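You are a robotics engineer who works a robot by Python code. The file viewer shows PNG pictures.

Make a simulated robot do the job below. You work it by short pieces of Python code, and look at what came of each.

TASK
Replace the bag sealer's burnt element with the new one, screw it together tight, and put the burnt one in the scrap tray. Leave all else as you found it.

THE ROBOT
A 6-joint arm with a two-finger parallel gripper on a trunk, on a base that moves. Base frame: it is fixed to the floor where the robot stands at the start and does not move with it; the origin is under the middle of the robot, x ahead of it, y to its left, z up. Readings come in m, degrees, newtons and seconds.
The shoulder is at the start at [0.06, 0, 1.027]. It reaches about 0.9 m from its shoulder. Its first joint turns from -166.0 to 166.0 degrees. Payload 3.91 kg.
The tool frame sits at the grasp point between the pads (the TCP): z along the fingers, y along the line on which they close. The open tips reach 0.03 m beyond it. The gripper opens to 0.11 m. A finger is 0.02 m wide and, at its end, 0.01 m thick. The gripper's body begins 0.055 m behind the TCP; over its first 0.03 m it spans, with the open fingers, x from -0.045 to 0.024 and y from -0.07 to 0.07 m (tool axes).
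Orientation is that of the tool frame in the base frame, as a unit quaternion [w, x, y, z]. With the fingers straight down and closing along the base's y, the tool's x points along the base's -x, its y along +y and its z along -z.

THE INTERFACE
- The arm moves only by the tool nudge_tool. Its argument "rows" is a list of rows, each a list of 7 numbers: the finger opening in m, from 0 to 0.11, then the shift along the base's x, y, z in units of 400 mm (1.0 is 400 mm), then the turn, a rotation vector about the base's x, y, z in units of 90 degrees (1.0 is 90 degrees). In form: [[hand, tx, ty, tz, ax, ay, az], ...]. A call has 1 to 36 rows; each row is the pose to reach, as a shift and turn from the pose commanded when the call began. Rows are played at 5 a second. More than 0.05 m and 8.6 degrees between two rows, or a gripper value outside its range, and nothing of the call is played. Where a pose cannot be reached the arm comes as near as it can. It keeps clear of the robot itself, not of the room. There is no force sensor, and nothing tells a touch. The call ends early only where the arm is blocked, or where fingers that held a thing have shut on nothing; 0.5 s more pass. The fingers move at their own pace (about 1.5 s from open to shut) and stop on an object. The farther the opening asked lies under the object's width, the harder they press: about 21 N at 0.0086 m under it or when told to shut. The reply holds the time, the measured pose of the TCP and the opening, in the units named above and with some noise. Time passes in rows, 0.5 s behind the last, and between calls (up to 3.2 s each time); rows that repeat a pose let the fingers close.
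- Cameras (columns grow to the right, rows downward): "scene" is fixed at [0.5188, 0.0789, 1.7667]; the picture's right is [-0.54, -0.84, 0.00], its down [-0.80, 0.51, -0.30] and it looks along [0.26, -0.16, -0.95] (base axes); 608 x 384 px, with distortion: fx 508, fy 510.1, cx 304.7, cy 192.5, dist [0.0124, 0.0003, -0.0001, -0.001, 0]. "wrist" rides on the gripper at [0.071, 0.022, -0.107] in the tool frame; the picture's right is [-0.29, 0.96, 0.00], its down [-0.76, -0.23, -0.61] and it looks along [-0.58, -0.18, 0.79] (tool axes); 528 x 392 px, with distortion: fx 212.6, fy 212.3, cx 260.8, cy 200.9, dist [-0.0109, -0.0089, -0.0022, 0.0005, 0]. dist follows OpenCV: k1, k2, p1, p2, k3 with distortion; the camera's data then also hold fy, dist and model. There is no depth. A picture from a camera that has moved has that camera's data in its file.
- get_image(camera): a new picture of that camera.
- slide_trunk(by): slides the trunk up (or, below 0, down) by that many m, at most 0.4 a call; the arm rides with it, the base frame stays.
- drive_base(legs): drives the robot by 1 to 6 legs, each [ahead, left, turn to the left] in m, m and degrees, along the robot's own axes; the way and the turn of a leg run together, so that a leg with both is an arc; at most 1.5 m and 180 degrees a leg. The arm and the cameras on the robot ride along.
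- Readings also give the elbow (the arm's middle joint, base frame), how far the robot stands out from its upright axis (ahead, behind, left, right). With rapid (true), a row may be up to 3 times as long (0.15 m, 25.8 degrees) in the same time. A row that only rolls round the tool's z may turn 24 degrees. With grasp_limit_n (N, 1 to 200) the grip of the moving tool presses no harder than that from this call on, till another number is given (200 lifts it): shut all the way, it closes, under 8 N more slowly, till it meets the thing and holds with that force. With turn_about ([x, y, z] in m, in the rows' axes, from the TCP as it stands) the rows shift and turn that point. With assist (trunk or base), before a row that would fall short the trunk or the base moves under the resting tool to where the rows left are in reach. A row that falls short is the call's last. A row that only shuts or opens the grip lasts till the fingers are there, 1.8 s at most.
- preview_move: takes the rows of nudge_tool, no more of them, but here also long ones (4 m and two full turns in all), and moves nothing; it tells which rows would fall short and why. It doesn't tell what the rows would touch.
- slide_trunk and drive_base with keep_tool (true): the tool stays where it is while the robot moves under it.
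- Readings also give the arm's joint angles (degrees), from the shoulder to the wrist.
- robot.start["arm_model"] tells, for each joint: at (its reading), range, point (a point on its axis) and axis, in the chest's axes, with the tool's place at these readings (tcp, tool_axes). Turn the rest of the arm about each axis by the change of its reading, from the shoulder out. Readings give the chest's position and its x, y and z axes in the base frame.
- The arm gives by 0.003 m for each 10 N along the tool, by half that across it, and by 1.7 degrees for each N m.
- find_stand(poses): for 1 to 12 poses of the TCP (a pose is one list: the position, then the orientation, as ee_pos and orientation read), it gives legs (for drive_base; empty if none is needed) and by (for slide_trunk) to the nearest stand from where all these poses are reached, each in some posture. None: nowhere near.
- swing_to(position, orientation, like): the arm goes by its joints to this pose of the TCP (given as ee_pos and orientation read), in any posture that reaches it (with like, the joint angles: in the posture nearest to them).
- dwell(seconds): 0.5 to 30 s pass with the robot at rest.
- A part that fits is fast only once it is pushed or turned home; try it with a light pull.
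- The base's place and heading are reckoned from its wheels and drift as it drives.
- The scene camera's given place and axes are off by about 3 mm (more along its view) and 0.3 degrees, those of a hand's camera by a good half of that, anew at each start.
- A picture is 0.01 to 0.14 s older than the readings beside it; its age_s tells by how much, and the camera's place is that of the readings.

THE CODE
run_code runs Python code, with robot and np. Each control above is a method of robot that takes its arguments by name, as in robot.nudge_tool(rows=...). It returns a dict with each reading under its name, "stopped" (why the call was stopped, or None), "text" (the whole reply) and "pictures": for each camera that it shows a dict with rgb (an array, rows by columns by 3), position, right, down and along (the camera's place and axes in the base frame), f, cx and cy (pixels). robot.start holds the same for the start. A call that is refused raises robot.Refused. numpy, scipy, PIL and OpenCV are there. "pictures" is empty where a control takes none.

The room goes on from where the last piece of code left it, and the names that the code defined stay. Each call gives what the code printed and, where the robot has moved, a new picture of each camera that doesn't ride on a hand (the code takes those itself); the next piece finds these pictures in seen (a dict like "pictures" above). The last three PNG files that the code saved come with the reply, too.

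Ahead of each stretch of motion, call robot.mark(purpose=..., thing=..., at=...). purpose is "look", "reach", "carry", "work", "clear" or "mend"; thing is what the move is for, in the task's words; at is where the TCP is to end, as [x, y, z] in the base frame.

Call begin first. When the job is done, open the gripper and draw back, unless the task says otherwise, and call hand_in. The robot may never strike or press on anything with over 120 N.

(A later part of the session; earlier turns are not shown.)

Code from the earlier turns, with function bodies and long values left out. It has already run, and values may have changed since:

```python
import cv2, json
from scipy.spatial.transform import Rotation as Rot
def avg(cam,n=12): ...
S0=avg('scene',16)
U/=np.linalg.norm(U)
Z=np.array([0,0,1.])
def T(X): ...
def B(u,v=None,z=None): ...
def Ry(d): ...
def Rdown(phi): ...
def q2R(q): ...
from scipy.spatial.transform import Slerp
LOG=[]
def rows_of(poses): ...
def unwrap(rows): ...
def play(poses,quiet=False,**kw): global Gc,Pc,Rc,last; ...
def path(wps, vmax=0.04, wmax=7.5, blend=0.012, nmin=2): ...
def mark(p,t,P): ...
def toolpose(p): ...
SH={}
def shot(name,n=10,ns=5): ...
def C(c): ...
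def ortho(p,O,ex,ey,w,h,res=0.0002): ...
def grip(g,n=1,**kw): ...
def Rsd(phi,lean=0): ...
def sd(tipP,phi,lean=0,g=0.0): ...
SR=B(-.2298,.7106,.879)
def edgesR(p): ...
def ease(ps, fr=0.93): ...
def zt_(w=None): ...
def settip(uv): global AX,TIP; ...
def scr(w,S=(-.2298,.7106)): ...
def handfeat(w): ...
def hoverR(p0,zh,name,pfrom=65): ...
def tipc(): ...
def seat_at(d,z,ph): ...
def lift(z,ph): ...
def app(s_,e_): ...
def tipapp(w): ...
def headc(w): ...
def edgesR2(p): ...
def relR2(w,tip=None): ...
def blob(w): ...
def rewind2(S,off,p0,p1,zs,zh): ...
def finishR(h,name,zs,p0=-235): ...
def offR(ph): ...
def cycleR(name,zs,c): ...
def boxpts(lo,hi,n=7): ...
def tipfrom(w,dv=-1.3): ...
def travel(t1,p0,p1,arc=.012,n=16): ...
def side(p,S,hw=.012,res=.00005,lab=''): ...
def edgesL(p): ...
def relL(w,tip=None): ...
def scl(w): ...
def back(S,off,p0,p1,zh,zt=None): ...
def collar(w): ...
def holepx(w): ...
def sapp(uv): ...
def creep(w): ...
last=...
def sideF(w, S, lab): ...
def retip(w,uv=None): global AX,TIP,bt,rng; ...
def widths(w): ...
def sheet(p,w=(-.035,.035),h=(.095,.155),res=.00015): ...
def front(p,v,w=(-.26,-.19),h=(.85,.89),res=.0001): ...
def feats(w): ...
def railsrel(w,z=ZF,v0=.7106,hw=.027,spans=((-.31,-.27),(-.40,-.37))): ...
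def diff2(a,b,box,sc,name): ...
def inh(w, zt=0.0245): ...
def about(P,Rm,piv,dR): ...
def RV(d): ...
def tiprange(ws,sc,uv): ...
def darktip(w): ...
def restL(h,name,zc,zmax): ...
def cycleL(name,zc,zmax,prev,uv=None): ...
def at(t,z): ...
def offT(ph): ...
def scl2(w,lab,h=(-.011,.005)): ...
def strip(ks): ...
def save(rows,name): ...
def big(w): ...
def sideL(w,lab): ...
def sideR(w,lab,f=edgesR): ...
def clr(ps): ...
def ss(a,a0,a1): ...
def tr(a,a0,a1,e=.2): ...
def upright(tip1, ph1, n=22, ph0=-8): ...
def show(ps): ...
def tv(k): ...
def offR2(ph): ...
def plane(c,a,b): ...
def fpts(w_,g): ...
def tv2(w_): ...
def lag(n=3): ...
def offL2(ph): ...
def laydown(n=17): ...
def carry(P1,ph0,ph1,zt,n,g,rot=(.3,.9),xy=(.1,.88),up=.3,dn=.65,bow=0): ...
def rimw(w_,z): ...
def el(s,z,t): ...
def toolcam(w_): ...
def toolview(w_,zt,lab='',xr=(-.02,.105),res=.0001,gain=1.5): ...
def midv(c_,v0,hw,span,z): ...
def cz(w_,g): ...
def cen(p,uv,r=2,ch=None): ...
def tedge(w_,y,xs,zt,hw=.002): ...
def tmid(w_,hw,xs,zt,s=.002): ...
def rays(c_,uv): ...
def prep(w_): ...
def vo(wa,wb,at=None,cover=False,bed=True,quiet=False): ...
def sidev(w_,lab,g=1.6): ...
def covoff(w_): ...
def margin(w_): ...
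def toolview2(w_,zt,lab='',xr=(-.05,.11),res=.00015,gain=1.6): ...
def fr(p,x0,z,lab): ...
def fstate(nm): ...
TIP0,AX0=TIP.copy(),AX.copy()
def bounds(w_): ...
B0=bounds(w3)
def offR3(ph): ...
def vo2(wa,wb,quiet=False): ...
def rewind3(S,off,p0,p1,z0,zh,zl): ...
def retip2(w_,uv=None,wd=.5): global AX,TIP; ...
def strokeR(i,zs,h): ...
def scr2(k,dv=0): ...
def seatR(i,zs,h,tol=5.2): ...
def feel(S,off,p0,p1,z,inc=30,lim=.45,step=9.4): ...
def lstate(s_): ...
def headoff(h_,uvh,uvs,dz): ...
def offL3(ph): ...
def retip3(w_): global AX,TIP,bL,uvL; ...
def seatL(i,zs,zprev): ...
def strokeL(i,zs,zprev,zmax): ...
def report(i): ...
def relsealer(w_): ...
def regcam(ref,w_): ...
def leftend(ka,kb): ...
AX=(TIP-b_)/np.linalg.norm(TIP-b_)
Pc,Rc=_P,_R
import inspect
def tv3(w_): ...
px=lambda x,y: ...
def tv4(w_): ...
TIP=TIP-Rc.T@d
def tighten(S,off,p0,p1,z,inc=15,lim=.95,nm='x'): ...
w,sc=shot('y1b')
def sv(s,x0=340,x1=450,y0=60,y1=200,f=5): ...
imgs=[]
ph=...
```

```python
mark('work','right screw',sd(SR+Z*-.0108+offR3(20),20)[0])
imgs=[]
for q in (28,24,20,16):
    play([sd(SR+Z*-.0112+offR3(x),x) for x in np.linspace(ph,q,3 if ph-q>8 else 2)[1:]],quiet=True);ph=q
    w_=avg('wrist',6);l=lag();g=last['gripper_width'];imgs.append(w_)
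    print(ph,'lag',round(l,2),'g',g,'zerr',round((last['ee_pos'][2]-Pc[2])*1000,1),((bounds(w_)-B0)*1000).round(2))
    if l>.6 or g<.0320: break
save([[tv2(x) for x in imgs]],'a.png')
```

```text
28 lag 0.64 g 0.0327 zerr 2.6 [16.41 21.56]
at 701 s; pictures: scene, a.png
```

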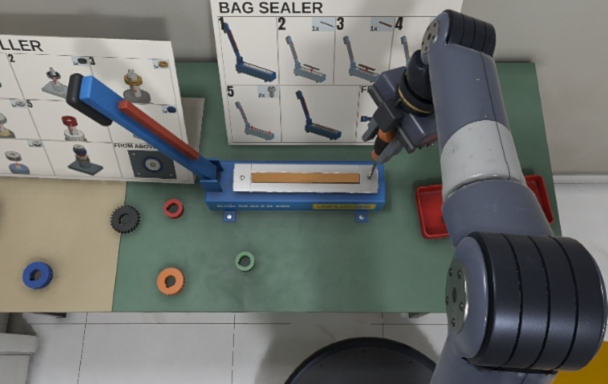

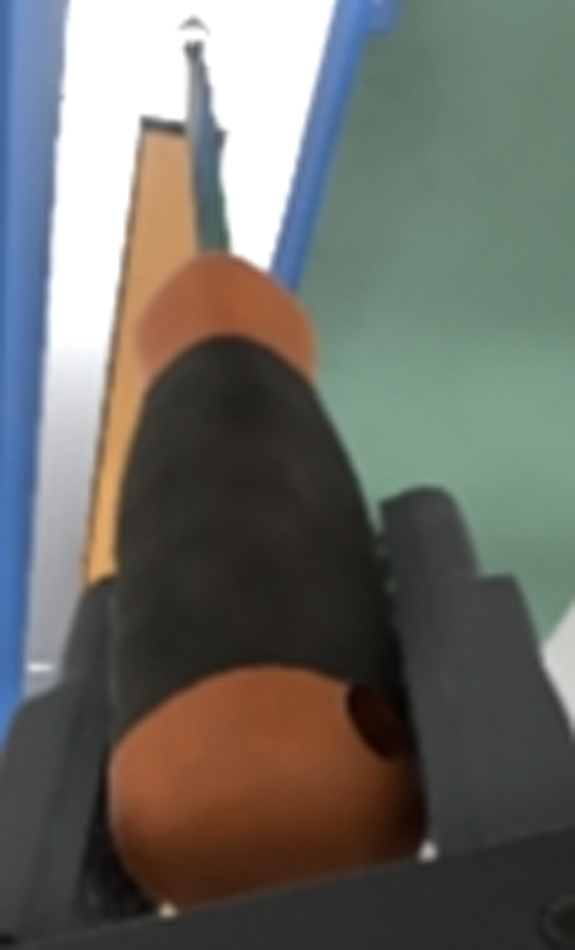

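```python
for k,v in SH.items():
    w_=v['w'];p=T(np.array(w_['position']))
    if p[2]<1.09: print(k,p,T(np.array(w_['along'])).round(2),round(v['r'].get('time',0),0) if 'time' in v['r'] else '')
print(last.keys())
```

```text
4 [-0.4136  0.5305  0.9761] [ 0.48  0.17 -0.86] 10.0
5 [-0.3787  0.5288  0.9289] [ 0.51  0.16 -0.85] 12.0
6 [-0.3784  0.5291  0.9285] [ 0.51  0.16 -0.85] 13.0
p1 [-0.3867  0.528   0.9351] [ 0.51  0.16 -0.84] 240.0
p2 [-0.3877  0.5283  0.9288] [ 0.52  0.16 -0.84] 242.0
f1 [-0.3503  0.5997  1.0595] [ 0.03  0.18 -0.98] 244.0
f2 [-0.2762  0.6911  1.0822] [-0.58  0.18 -0.79] 246.0
f3 [-0.2775  0.6884  1.0196] [-0.58  0.18 -0.8 ] 247.0
f4 [-0.277   0.689   1.0095] [-0.58  0.17 -0.8 ] 248.0
f5 [-0.2776  0.6879  1.007 ] [-0.58  0.18 -0.8 ] 249.0
f6 [-0.2776  0.6884  1.014 ] [-0.57  0.18 -0.8 ] 250.0
f7 [-0.2778  0.6891  1.0188] [-0.57  0.18 -0.8 ] 252.0
f8 [-0.2761  0.6885  1.0192] [-0.57  0.18 -0.8 ] 253.0
f9 [-0.2699  0.6885  1.0051] [-0.62  0.18 -0.76] 255.0
g1 [-0.4145  0.5203  0.9754] [ 0.49  0.18 -0.85] 259.0
g2 [-0.3803  0.5235  0.9288] [ 0.5   0.18 -0.85] 260.0
g3 [-0.3798  0.5228  0.9293] [ 0.5   0.18 -0.85] 261.0
p3 [-0.38    0.5292  0.928 ] [ 0.5   0.16 -0.85] 346.0
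f10 [-0.2759  0.6892  1.0224] [-0.58  0.17 -0.8 ] 349.0
G0 [-0.2759  0.6892  1.0224] [-0.58  0.17 -0.8 ] 349.0
G1 [-0.2776  0.6894  1.0065] [-0.58  0.17 -0.8 ] 350.0
G2 [-0.2766  0.6871  1.0071] [-0.58  0.18 -0.8 ] 351.0
G3 [-0.2751  0.6892  1.0163] [-0.59  0.18 -0.79] 353.0
G4 [-0.2763  0.6878  1.018 ] [-0.59  0.18 -0.79] 354.0
G5 [-0.2765  0.6887  1.0079] [-0.58  0.18 -0.8 ] 356.0
G6 [-0.2759  0.6885  1.0121] [-0.58  0.18 -0.79] 356.0
G7 [-0.2762  0.6882  1.0078] [-0.59  0.18 -0.79] 357.0
G8 [-0.2769  0.688   1.0076] [-0.58  0.18 -0.8 ] 358.0
h1 [-0.4218  0.5391  0.9723] [ 0.52  0.11 -0.85] 361.0
h2 [-0.382   0.5378  0.9298] [ 0.52  0.1  -0.85] 363.0
h3 [-0.3822  0.5382  0.9299] [ 0.52  0.1  -0.85] 363.0
p4 [-0.3816  0.5254  0.9322] [ 0.51  0.17 -0.84] 393.0
p5 [-0.3806  0.5248  0.9301] [ 0.5   0.17 -0.85] 394.0
K0 [-0.2773  0.6849  1.0202] [-0.58  0.18 -0.8 ] 397.0
K1 [-0.2768  0.6878  1.008 ] [-0.58  0.18 -0.8 ] 398.0
K2 [-0.2775  0.6885  1.0073] [-0.59  0.18 -0.79] 400.0
K3 [-0.2763  0.6878  1.0184] [-0.58  0.18 -0.79] 401.0
K4 [0.0798 0.6345 0.9686] [ 0.13  0.6  -0.79] 407.0
K5 [0.0804 0.6342 0.9634] [ 0.12  0.6  -0.79] 408.0
K6 [0.08   0.634  0.9638] [ 0.12  0.59 -0.79] 409.0
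C0 [-0.2777  0.6876  1.0236] [-0.59  0.18 -0.79] 413.0
C1 [-0.2764  0.6891  1.0124] [-0.58  0.18 -0.79] 414.0
C2 [-0.2752  0.6885  1.0118] [-0.59  0.17 -0.79] 415.0
C3 [-0.277   0.6886  1.0259] [-0.59  0.17 -0.79] 417.0
C4 [-0.2773  0.5908  0.938 ] [-0.59  0.17 -0.79] 420.0
C5 [-0.2771  0.5907  0.938 ] [-0.59  0.17 -0.79] 420.0
C6 [-0.2771  0.5907  0.9378] [-0.58  0.17 -0.79] 421.0
E0 [-0.2761  0.688   1.0239] [-0.59  0.17 -0.79] 423.0
E1 [-0.2737  0.6874  1.0104] [-0.59  0.17 -0.79] 424.0
E2 [-0.2737  0.6876  1.0108] [-0.59  0.17 -0.79] 425.0
E3 [-0.2726  0.6878  1.02  ] [-0.58  0.17 -0.79] 427.0
E4 [0.0565 0.6568 0.9547] [-0.69  0.11 -0.71] 431.0
E5 [0.0652 0.6575 0.9408] [-0.6   0.12 -0.79] 433.0
E6 [0.0646 0.6577 0.9404] [-0.6   0.12 -0.79] 433.0
N0 [0.0759 0.5278 0.9642] [-0.58  0.18 -0.79] 436.0
N1 [0.077  0.5283 0.9502] [-0.58  0.18 -0.79] 437.0
N2 [0.0775 0.5281 0.9488] [-0.59  0.18 -0.79] 438.0
N3 [-0.2725  0.688   1.02  ] [-0.58  0.18 -0.79] 442.0
N4 [-0.2717  0.6888  1.0117] [-0.59  0.18 -0.79] 444.0
N5 [-0.2717  0.6886  1.0117] [-0.59  0.18 -0.79] 445.0
N6 [-0.2718  0.6886  1.0122] [-0.59  0.18 -0.79] 446.0
N7 [-0.2712  0.6863  1.0109] [-0.58  0.18 -0.79] 447.0
C7 [-0.2765  0.5901  0.9364] [-0.59  0.18 -0.79] 450.0
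C8 [-0.2757  0.6893  1.0232] [-0.58  0.18 -0.79] 453.0
C9 [-0.2758  0.6867  1.0112] [-0.59  0.18 -0.79] 455.0
C10 [-0.2745  0.689   1.0119] [-0.59  0.18 -0.79] 456.0
K7 [0.0823 0.6337 0.9619] [ 0.12  0.6  -0.79] 462.0
K8 [0.08   0.6345 0.9613] [ 0.12  0.59 -0.8 ] 464.0
K9 [-0.277   0.7428  1.0131] [-0.58  0.18 -0.79] 470.0
K10 [-0.2762  0.7344  1.0132] [-0.58  0.18 -0.79] 472.0
K11 [-0.2778  0.6877  1.019 ] [-0.58  0.18 -0.79] 474.0
K12 [-0.2764  0.686   1.0099] [-0.58  0.18 -0.79] 475.0
K13 [-0.2774  0.6893  1.0072] [-0.58  0.18 -0.79] 476.0
j1 [-0.3807  0.5268  0.9425] [ 0.51  0.16 -0.85] 480.0
j2 [-0.376   0.5254  0.929 ] [ 0.51  0.17 -0.85] 482.0
dict_keys(['stopped', 'text', 'time', 'ee_pos', 'orientation', 'gripper_width', 'joint angles', 'elbow', "joints allow a turn about the tool's z of", 'trunk travel left (down, up)', 'robot x, y, heading', 'stands out', 'chest position', 'chest axes', 'pictures'])
at 701 s; pictures: none, as the robot has not moved
```

```python
def cr(k,x0=0,x1=200,y0=0,y1=260,f=4): return cv2.resize(np.clip(SH[k]['w']['rgb'][y0:y1,x0:x1]*1.2,0,255).astype(np.uint8),None,fx=f,fy=f,interpolation=cv2.INTER_CUBIC)
save([[cr('5'),cr('j2')]],'a.png')
```

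```text
at 701 s; pictures: a.png
```

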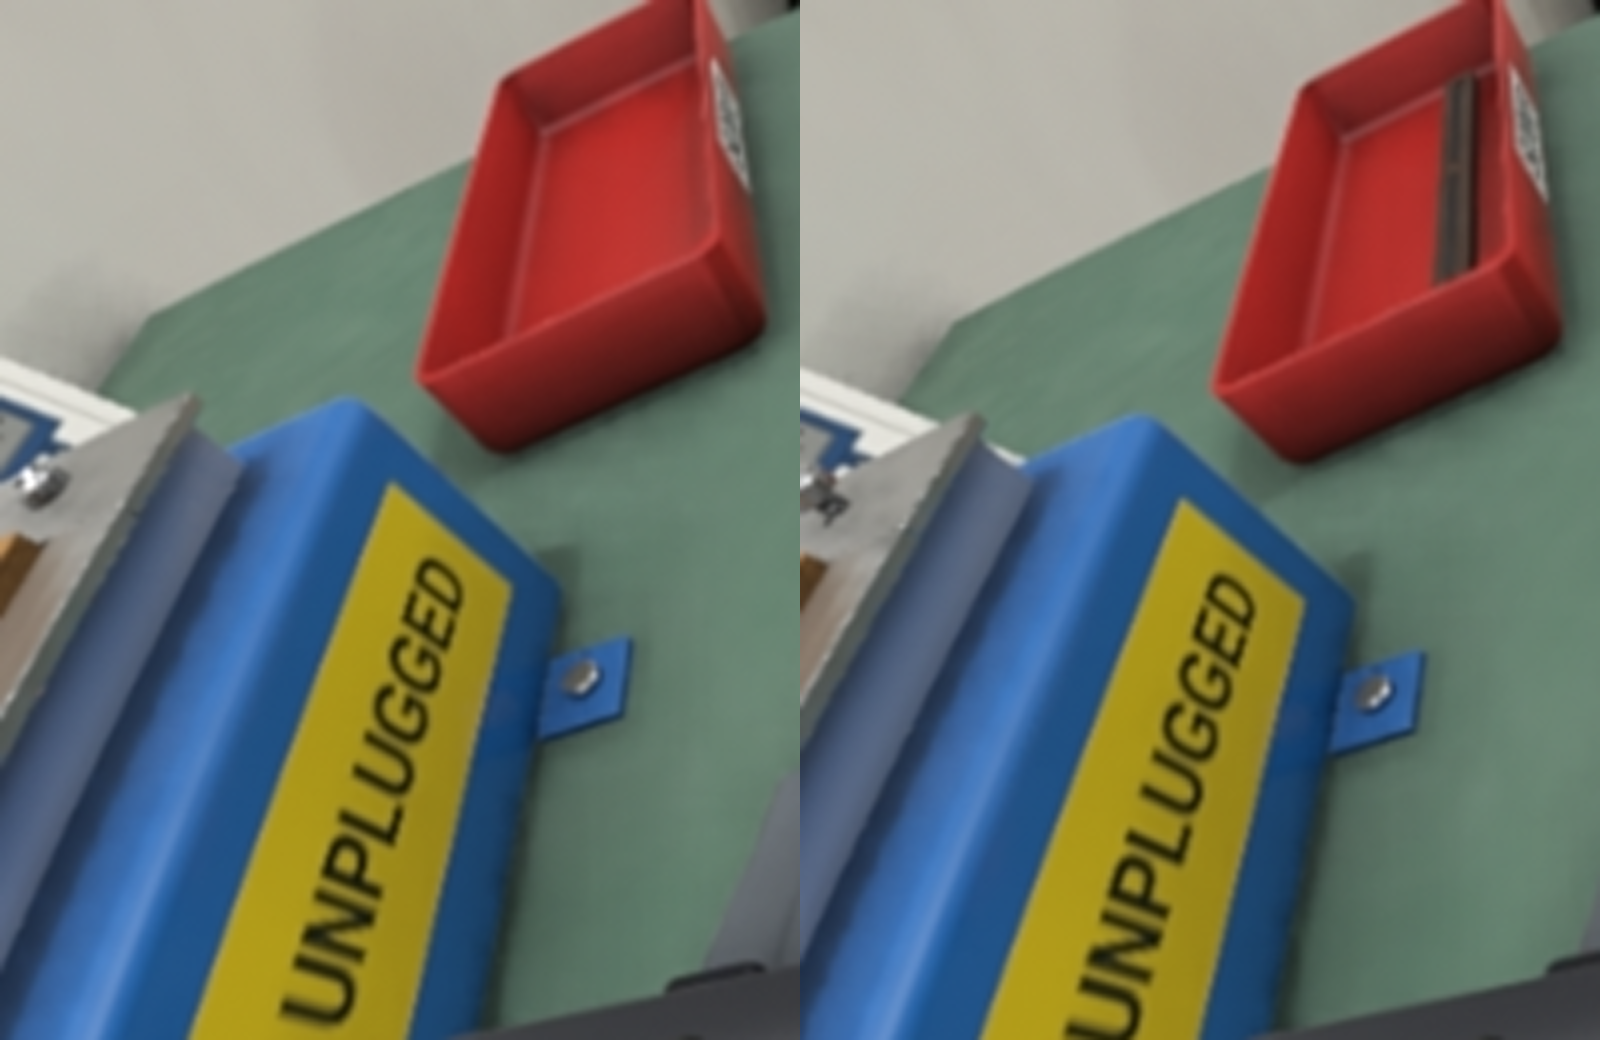

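```python
def front(w_,v=.683,u=(-.33,-.19),z=(.850,.900),res=.0001):
    return ortho(C(w_),B(0,v,0),U,Z,u,z,res)
rows=[]
for k in ('5','p5','j2'):
    im=front(SH[k]['w']);rows.append([np.clip(im*1.4,0,255).astype(np.uint8)])
save(rows,'a.png')
```

```text
at 701 s; pictures: a.png
```

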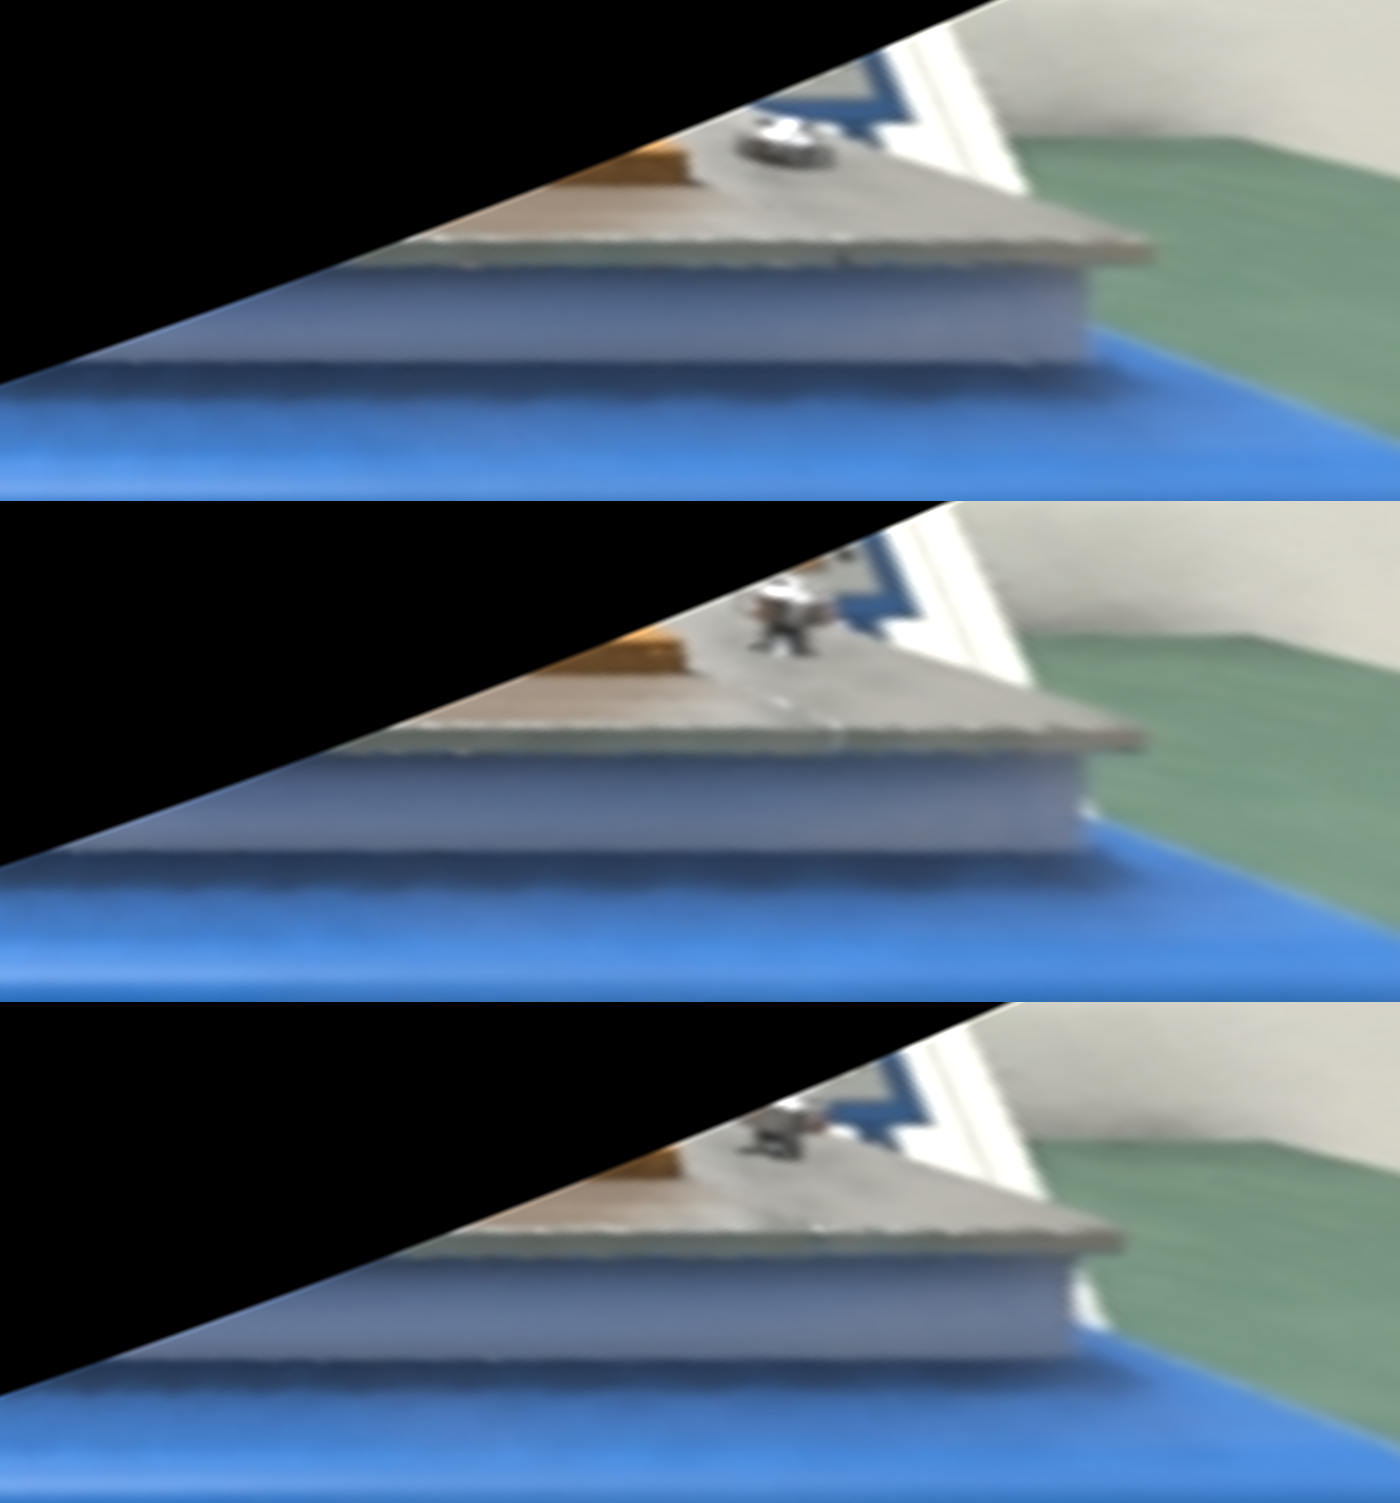

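```python
w,sc=shot('y1c')
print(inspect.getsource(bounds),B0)
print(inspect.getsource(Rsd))
P,Rm=toolpose(w)
Sx=SR+B(.001,.0005,-.003)
print('tip in tool',Rm.T@(Sx-P), 'TIP',TIP)
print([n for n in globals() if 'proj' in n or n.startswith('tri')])
save([[cv2.resize(np.clip(sc['rgb'][100:190,350:420]*1.5,0,255).astype(np.uint8),None,fx=10,fy=10,interpolation=cv2.INTER_CUBIC),tv2(w)]],'a.png')
```

```text
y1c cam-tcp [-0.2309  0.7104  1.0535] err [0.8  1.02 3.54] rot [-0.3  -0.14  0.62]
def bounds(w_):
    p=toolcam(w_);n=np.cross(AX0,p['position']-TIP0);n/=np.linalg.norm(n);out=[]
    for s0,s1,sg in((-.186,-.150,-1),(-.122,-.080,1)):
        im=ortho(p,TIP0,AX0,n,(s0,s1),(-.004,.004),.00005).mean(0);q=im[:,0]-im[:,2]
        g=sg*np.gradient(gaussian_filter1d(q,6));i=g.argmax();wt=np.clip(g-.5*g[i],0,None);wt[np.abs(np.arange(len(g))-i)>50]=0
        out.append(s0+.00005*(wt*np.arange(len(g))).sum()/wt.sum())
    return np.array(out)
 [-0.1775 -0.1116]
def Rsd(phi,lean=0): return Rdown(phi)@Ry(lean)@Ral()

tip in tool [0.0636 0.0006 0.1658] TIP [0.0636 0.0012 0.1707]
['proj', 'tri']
at 701 s; pictures: a.png
```

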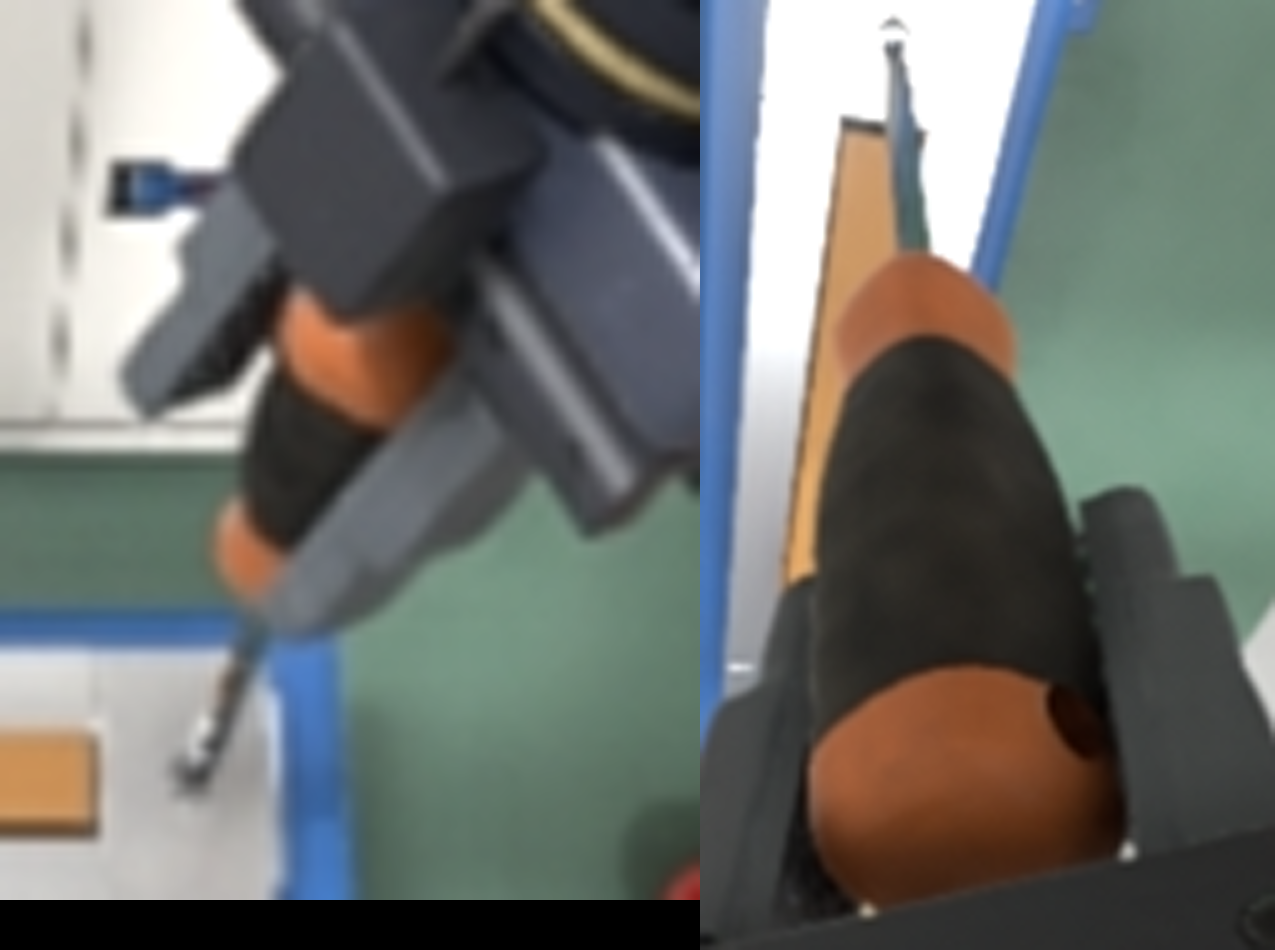

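```python
pc=toolcam(w)['position']
lat=pc-TIP0-AX0*((pc-TIP0)@AX0);Lc=np.linalg.norm(lat);lat/=Lc;sc_=(pc-TIP0)@AX0
r0=np.array([.0155,.0115])
strue=sc_+(B0-sc_)*(Lc-r0)/Lc;print(TIP0,AX0,Lc,strue)
tipn=Rm.T@(Sx-P);ds=(tipn-TIP0)@AX0;print('tip ds',ds,'lat',(tipn-TIP0)@lat)
for k,rr in(('y1a',r0),('y1c',r0+.0018)):
    b=bounds(SH[k]['w'])
    for dss in(ds,ds-.003):
        dx=Lc-(strue+dss-sc_)/(b-sc_)*Lc-rr;print(k,dss,dx,[TIP0+AX0*(s+dss)+lat*x for s,x in zip(strue,dx)])
Rp=Rdown(-1.7)@Ry(66.8);Pp=B(-.3095,.5485,.8200)
print(T(Pp+Rp@tipn),T(Pp+Rp@TIP0),T(Rp@AX0))
for k in ('5','6','p2','g3','p3','h3','p5','j2'): 
    P_,R_=toolpose(SH[k]['w']);print(k,T(P_),T(R_[:,2]),SH[k]['r']['gripper_width'])
```

```text
[0.0526 0.0033 0.1652] [0.3416 0.0216 0.9396] 0.11273263604099976 [-0.1872 -0.1255]
tip ds 0.00420266093576694 lat 0.009288111699157274
y1a 0.00420266093576694 [0.0084 0.0081] [array([-0.0022,  0.0011, -0.0096]), array([0.0187, 0.0024, 0.0485])]
y1a 0.00120266093576694 [0.0125 0.0103] [array([ 0.0006,  0.0019, -0.0138]), array([0.0197, 0.0027, 0.0449])]
y1c 0.00420266093576694 [0.0111 0.009 ] [array([ 0.0003,  0.0016, -0.0105]), array([0.0195, 0.0025, 0.0482])]
y1c 0.00120266093576694 [0.015  0.0111] [array([ 0.0028,  0.0024, -0.0147]), array([0.0204, 0.0029, 0.0446])]
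[-0.1322  0.5426  0.8131] [-0.1371  0.5401  0.8033] [ 0.9971 -0.0512 -0.0562]
5 [-0.3081  0.5483  0.8213] [ 0.9184 -0.03   -0.3945] 0.05
6 [-0.3077  0.5485  0.821 ] [ 0.9187 -0.0306 -0.3937] 0.033
p2 [-0.3158  0.5484  0.8222] [ 0.9234 -0.0263 -0.383 ] 0.0401
g3 [-0.3097  0.545   0.822 ] [ 0.9195  0.     -0.393 ] 0.0333
p3 [-0.3096  0.549   0.8203] [ 0.9178 -0.0285 -0.3961] 0.038
h3 [-0.3096  0.5501  0.8225] [ 0.9109 -0.1278 -0.3924] 0.0331
p5 [-0.3103  0.5457  0.8226] [ 0.918  -0.0212 -0.3961] 0.0394
j2 [-0.3053  0.546   0.8217] [ 0.9195 -0.0211 -0.3925] 0.0295
at 701 s; pictures: none, as the robot has not moved
```

```python
TIPold=TIP.copy()
Rp=Rdown(-1.7)@Ry(63.0);Pp=B(-.3085,.5485,.8215)
def laydown2(n=17):
    out=[sd(SR+Z*z+offR3(p),p) for z,p in((-.0075,32),(-.001,33),(.008,33))]
    P0,R0=out[-1][0].copy(),out[-1][1].copy()
    S=Slerp([0,1],Rot.from_matrix([R0,Rp]))
    for i in range(1,n+1):
        a=i/n
        P=P0+(Pp-P0)*np.array([1,1,0])*ss(a,.0,.62)+Z*(.012*np.sin(min(a/.15,1)*np.pi/2))+Z*((Pp-P0)[2]-.012)*ss(a,.28,1.)
        out.append((P,S(tr(a,.15,.8,.3)).as_matrix(),0.))
    return out
ps=laydown2(19)
TIP=tipn.copy();show(ps);TIP=TIPold
print(robot.preview_move(rows=unwrap(rows_of(ps)))['text'])
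```

```text
[-0.2317  0.7093  1.0537] tip [-0.2301  0.711   0.8762] d 0.004 4.0
[-0.2317  0.7093  1.0602] tip [-0.2302  0.711   0.8827] d 0.007 1.0
[-0.2317  0.7093  1.0692] tip [-0.2302  0.711   0.8917] d 0.009 0.0
[-0.2333  0.706   1.0755] tip [-0.2317  0.7077  0.8979] d 0.007 0.0
[-0.2376  0.697   1.0799] tip [-0.236   0.6987  0.9024] d 0.011 0.0
[-0.2441  0.6833  1.0812] tip [-0.2425  0.6851  0.9037] d 0.015 0.0
[-0.2523  0.6663  1.0812] tip [-0.2455  0.6694  0.9038] d 0.019 1.8
[-0.2615  0.647   1.0812] tip [-0.2416  0.6533  0.9049] d 0.021 4.6
[-0.2712  0.6266  1.0793] tip [-0.2305  0.6374  0.9068] d 0.023 7.4
[-0.2808  0.6064  1.0704] tip [-0.2129  0.6215  0.907 ] d 0.024 9.9
[-0.2899  0.5875  1.0552] tip [-0.1953  0.6049  0.9059] d 0.026 10.3
[-0.2977  0.5711  1.0349] tip [-0.179   0.5887  0.904 ] d 0.027 10.3
[-0.3038  0.5584  1.0108] tip [-0.1644  0.574   0.9019] d 0.028 10.3
[-0.3075  0.5505  0.984 ] tip [-0.1515  0.5619  0.9001] d 0.028 10.3
[-0.3085  0.5485  0.9559] tip [-0.1408  0.554   0.898 ] d 0.028 9.9
[-0.3085  0.5485  0.9275] tip [-0.1349  0.5484  0.8902] d 0.028 7.5
[-0.3085  0.5485  0.9002] tip [-0.1327  0.5444  0.876 ] d 0.027 4.7
[-0.3085  0.5485  0.8751] tip [-0.1321  0.5427  0.8563] d 0.025 1.9
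[-0.3085  0.5485  0.8535] tip [-0.1321  0.5426  0.8349] d 0.022 0.1
[-0.3085  0.5485  0.8365] tip [-0.1321  0.5426  0.8179] d 0.017 0.0
[-0.3085  0.5485  0.8255] tip [-0.1321  0.5426  0.8068] d 0.011 0.0
[-0.3085  0.5485  0.8215] tip [-0.1321  0.5426  0.8029] d 0.004 0.0
lever 0.095
every row is in reach
at 701 s; pictures: scene
```

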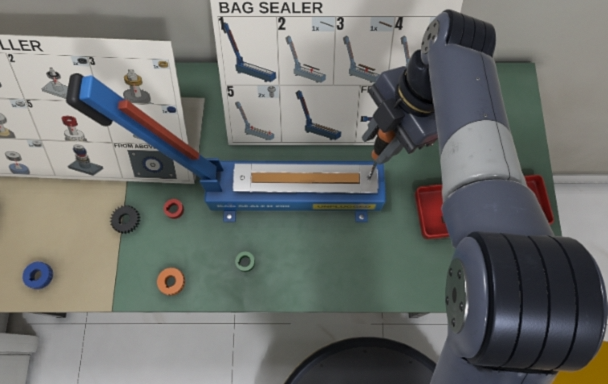

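```python
ps=laydown2(24)
mark('carry','screwdriver',Pp)
play(ps)
w,sc=shot('z1')
print(last['gripper_width'],edgesL(C(sc)),edgesR(C(sc)),edgesL(C(S0)),edgesR(C(S0)))
save([[np.clip(front(SH[k]['w'])*1.4,0,255).astype(np.uint8)] for k in ('5','z1')],'a.png')
save([[cv2.resize(np.clip(SH[k]['w']['rgb']*1.2,0,255).astype(np.uint8),None,fx=1.6,fy=1.6,interpolation=cv2.INTER_CUBIC) for k in ('5','z1')]],'b.png')
```

```text
t 706.9 tcp [-0.3088  0.5495  0.8241] err mm [-0.3  1.   2.6] rot [0.06 0.13 0.06] g 0.0324 q [-7.8, 70.8, 0.0, 84.5, -42.2, 80.4, -18.3] chest 1.086 
z1 cam-tcp [-0.3088  0.5482  0.8237] err [-0.32 -0.3   2.23] rot [0.16 0.04 0.23]
0.0324 [-0.4814 -0.4809  0.6844  0.7388] [-0.2151 -0.2147  0.6815  0.7369] [-0.481  -0.4806  0.6832  0.7377] [-0.2145 -0.2143  0.683   0.7377]
at 707 s; pictures: scene, a.png, b.png
```

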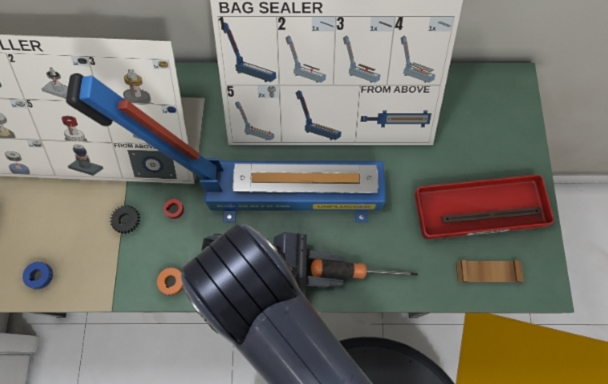

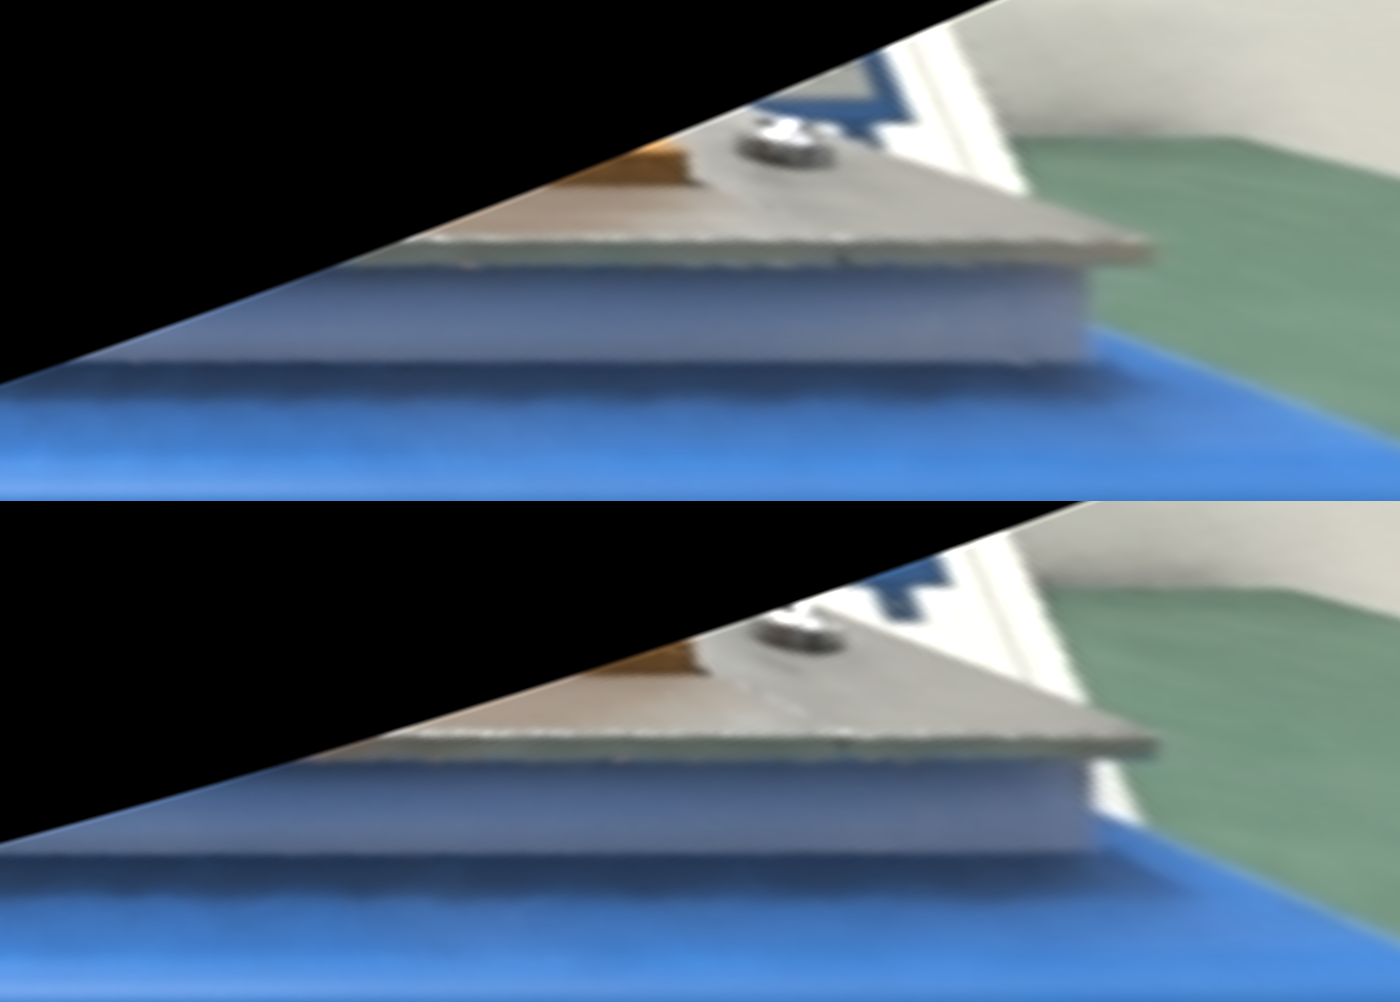

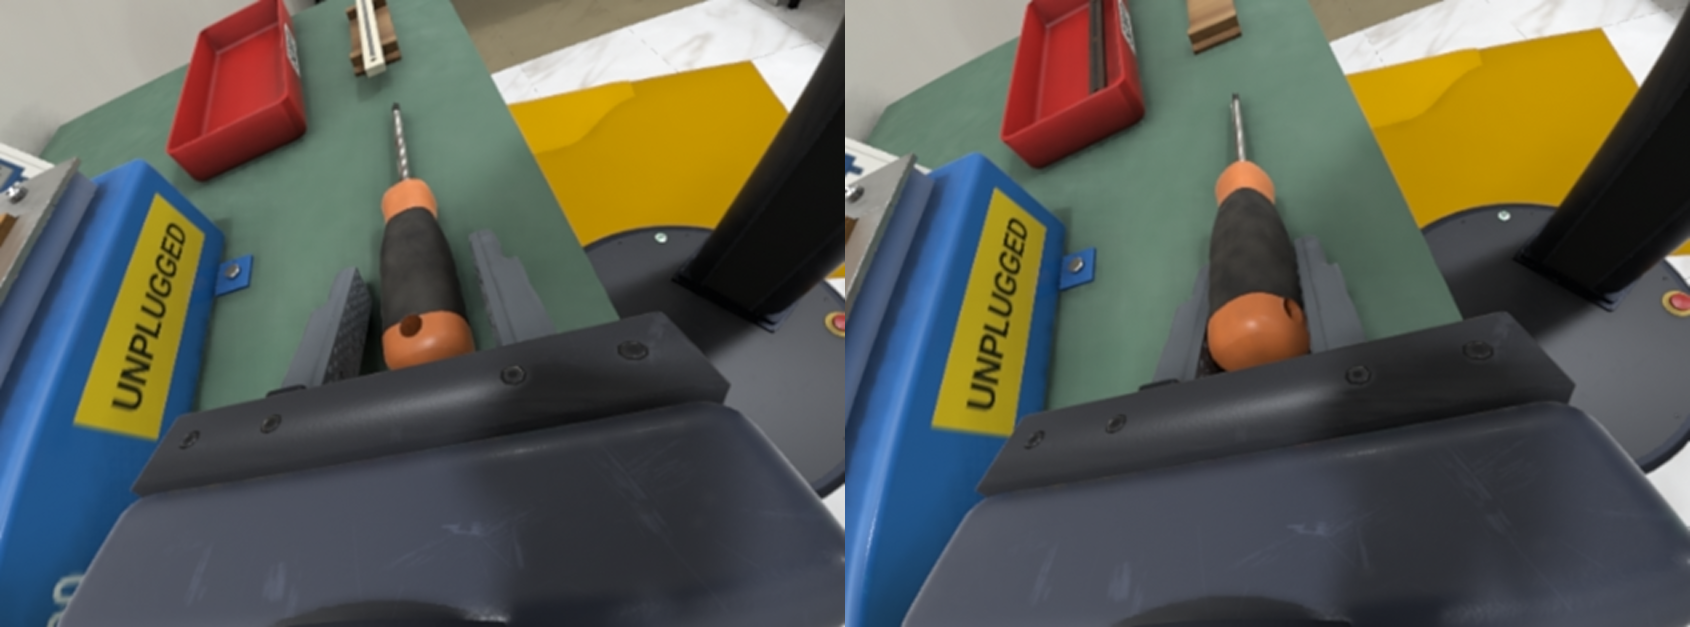

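```python
Pend=B(-.335,.555,.97)
mark('clear','screwdriver',Pend)
grip(.039)
w,sc=shot('z2')
print(last['gripper_width'])
save([[cv2.resize(np.clip(SH[k]['w']['rgb']*1.2,0,255).astype(np.uint8),None,fx=1.6,fy=1.6,interpolation=cv2.INTER_CUBIC) for k in ('5','z2')]],'b.png')
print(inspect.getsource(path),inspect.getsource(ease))
```

```text
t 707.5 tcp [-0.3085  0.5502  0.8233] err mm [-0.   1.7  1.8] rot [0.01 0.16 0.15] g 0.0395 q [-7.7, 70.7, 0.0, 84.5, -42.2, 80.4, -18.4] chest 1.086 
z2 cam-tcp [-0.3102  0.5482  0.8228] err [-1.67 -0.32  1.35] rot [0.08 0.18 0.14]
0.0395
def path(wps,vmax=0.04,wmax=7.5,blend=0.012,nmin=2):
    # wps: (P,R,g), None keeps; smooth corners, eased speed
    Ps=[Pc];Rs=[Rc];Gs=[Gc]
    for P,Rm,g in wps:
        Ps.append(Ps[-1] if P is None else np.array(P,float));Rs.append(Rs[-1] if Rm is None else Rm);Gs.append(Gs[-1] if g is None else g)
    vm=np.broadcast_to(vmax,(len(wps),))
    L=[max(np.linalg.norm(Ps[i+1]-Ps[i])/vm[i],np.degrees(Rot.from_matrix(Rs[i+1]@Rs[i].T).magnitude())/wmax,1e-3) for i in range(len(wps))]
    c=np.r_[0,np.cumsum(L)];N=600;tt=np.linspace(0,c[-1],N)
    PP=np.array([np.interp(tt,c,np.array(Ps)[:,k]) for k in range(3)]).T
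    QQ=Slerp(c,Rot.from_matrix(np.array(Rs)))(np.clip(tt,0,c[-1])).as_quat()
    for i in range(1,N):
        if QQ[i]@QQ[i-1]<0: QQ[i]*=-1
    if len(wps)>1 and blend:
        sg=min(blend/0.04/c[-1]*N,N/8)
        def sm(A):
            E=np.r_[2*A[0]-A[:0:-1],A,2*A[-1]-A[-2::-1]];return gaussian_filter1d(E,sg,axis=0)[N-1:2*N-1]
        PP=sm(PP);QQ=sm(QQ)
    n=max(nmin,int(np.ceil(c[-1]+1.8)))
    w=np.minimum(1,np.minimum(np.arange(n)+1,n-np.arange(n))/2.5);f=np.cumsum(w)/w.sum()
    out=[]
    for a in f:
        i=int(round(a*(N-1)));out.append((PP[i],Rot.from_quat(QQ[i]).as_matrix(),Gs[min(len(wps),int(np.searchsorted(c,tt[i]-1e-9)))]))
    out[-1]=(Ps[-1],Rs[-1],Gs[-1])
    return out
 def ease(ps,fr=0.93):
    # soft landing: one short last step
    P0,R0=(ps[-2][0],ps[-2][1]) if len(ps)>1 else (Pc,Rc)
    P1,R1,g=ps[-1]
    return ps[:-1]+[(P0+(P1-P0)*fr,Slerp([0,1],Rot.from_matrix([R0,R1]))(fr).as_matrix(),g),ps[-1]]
at 708 s; pictures: scene, b.png
```

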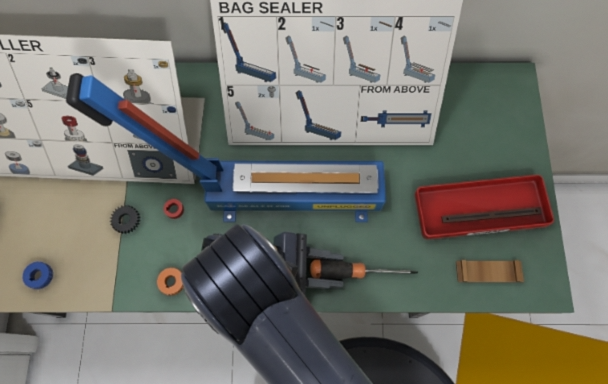

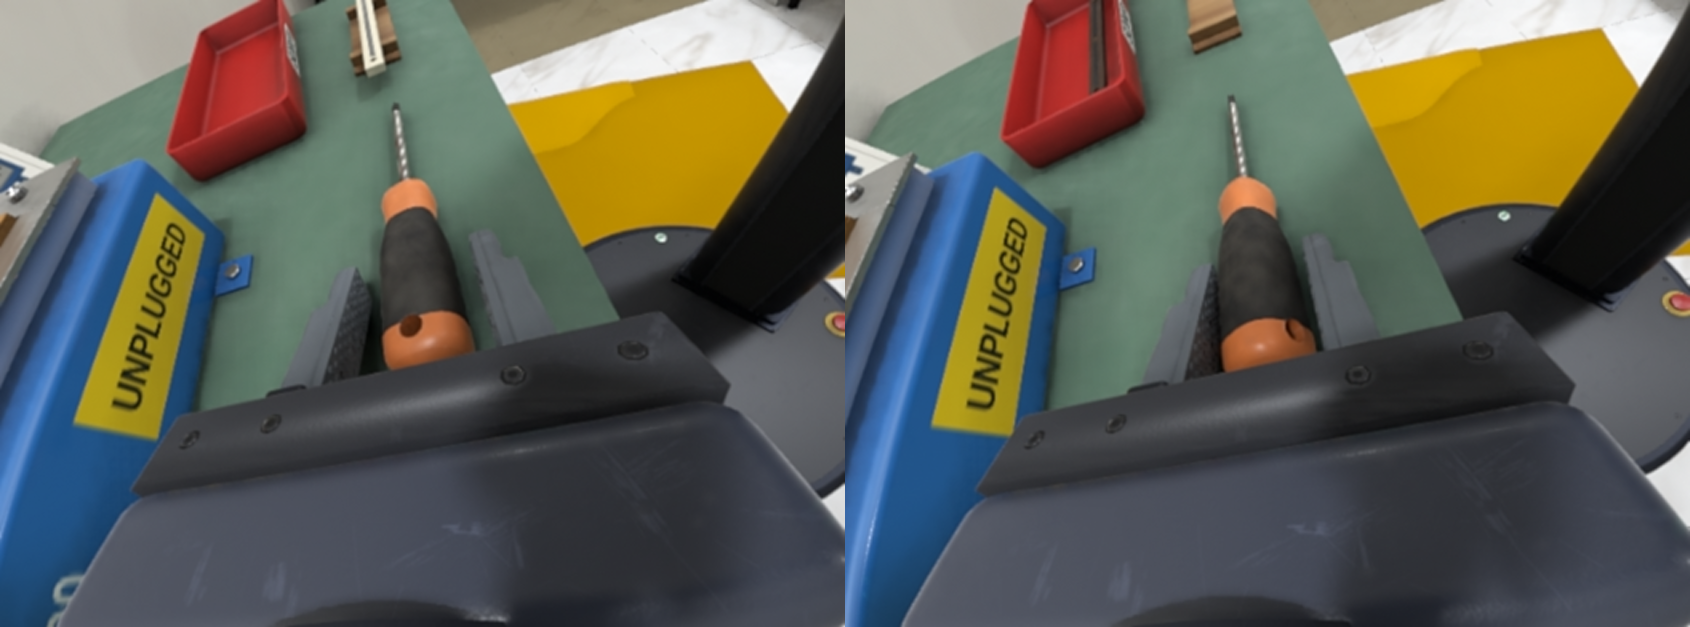

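```python
Pend=B(-.335,.52,.98)
ps=path([(Pp+B(-.004,0,.04),None,.052),(Pend,None,.08)],vmax=[.02,.035])
print(clr(ps));pv=robot.preview_move(rows=unwrap(rows_of(ps)))['text'];print(pv)
assert clr(ps)>.03 and 'every row' in pv
mark('clear','screwdriver',Pend)
play(ps)
w,sc=shot('z3')
up=lambda im,f: cv2.resize(np.clip(im,0,255).astype(np.uint8),None,fx=f,fy=f,interpolation=cv2.INTER_CUBIC)
save([[up(S0['rgb'],2)],[up(sc['rgb'],2)]],'a.png')
save([[up(S0['rgb'][150:225,195:400],6)],[up(sc['rgb'][150:225,195:400],6)]],'b.png')
save([[up(w['rgb']*1.2,2)]],'c.png')
```

```text
0.0952
every row is in reach
 t 710.1 tcp [-0.3344  0.521   0.9816] err mm [0.6 1.  1.6] rot [-0.04  0.07  0.12] g 0.0793 q [-12.7, 48.1, 0.0, 91.8, -37.7, 94.0, -26.2] chest 1.086 
z3 cam-tcp [-0.3363  0.5202  0.9823] err [-1.3   0.23  2.33] rot [ 0.03 -0.    0.19]
at 710 s; pictures: scene, a.png, b.png, c.png
```

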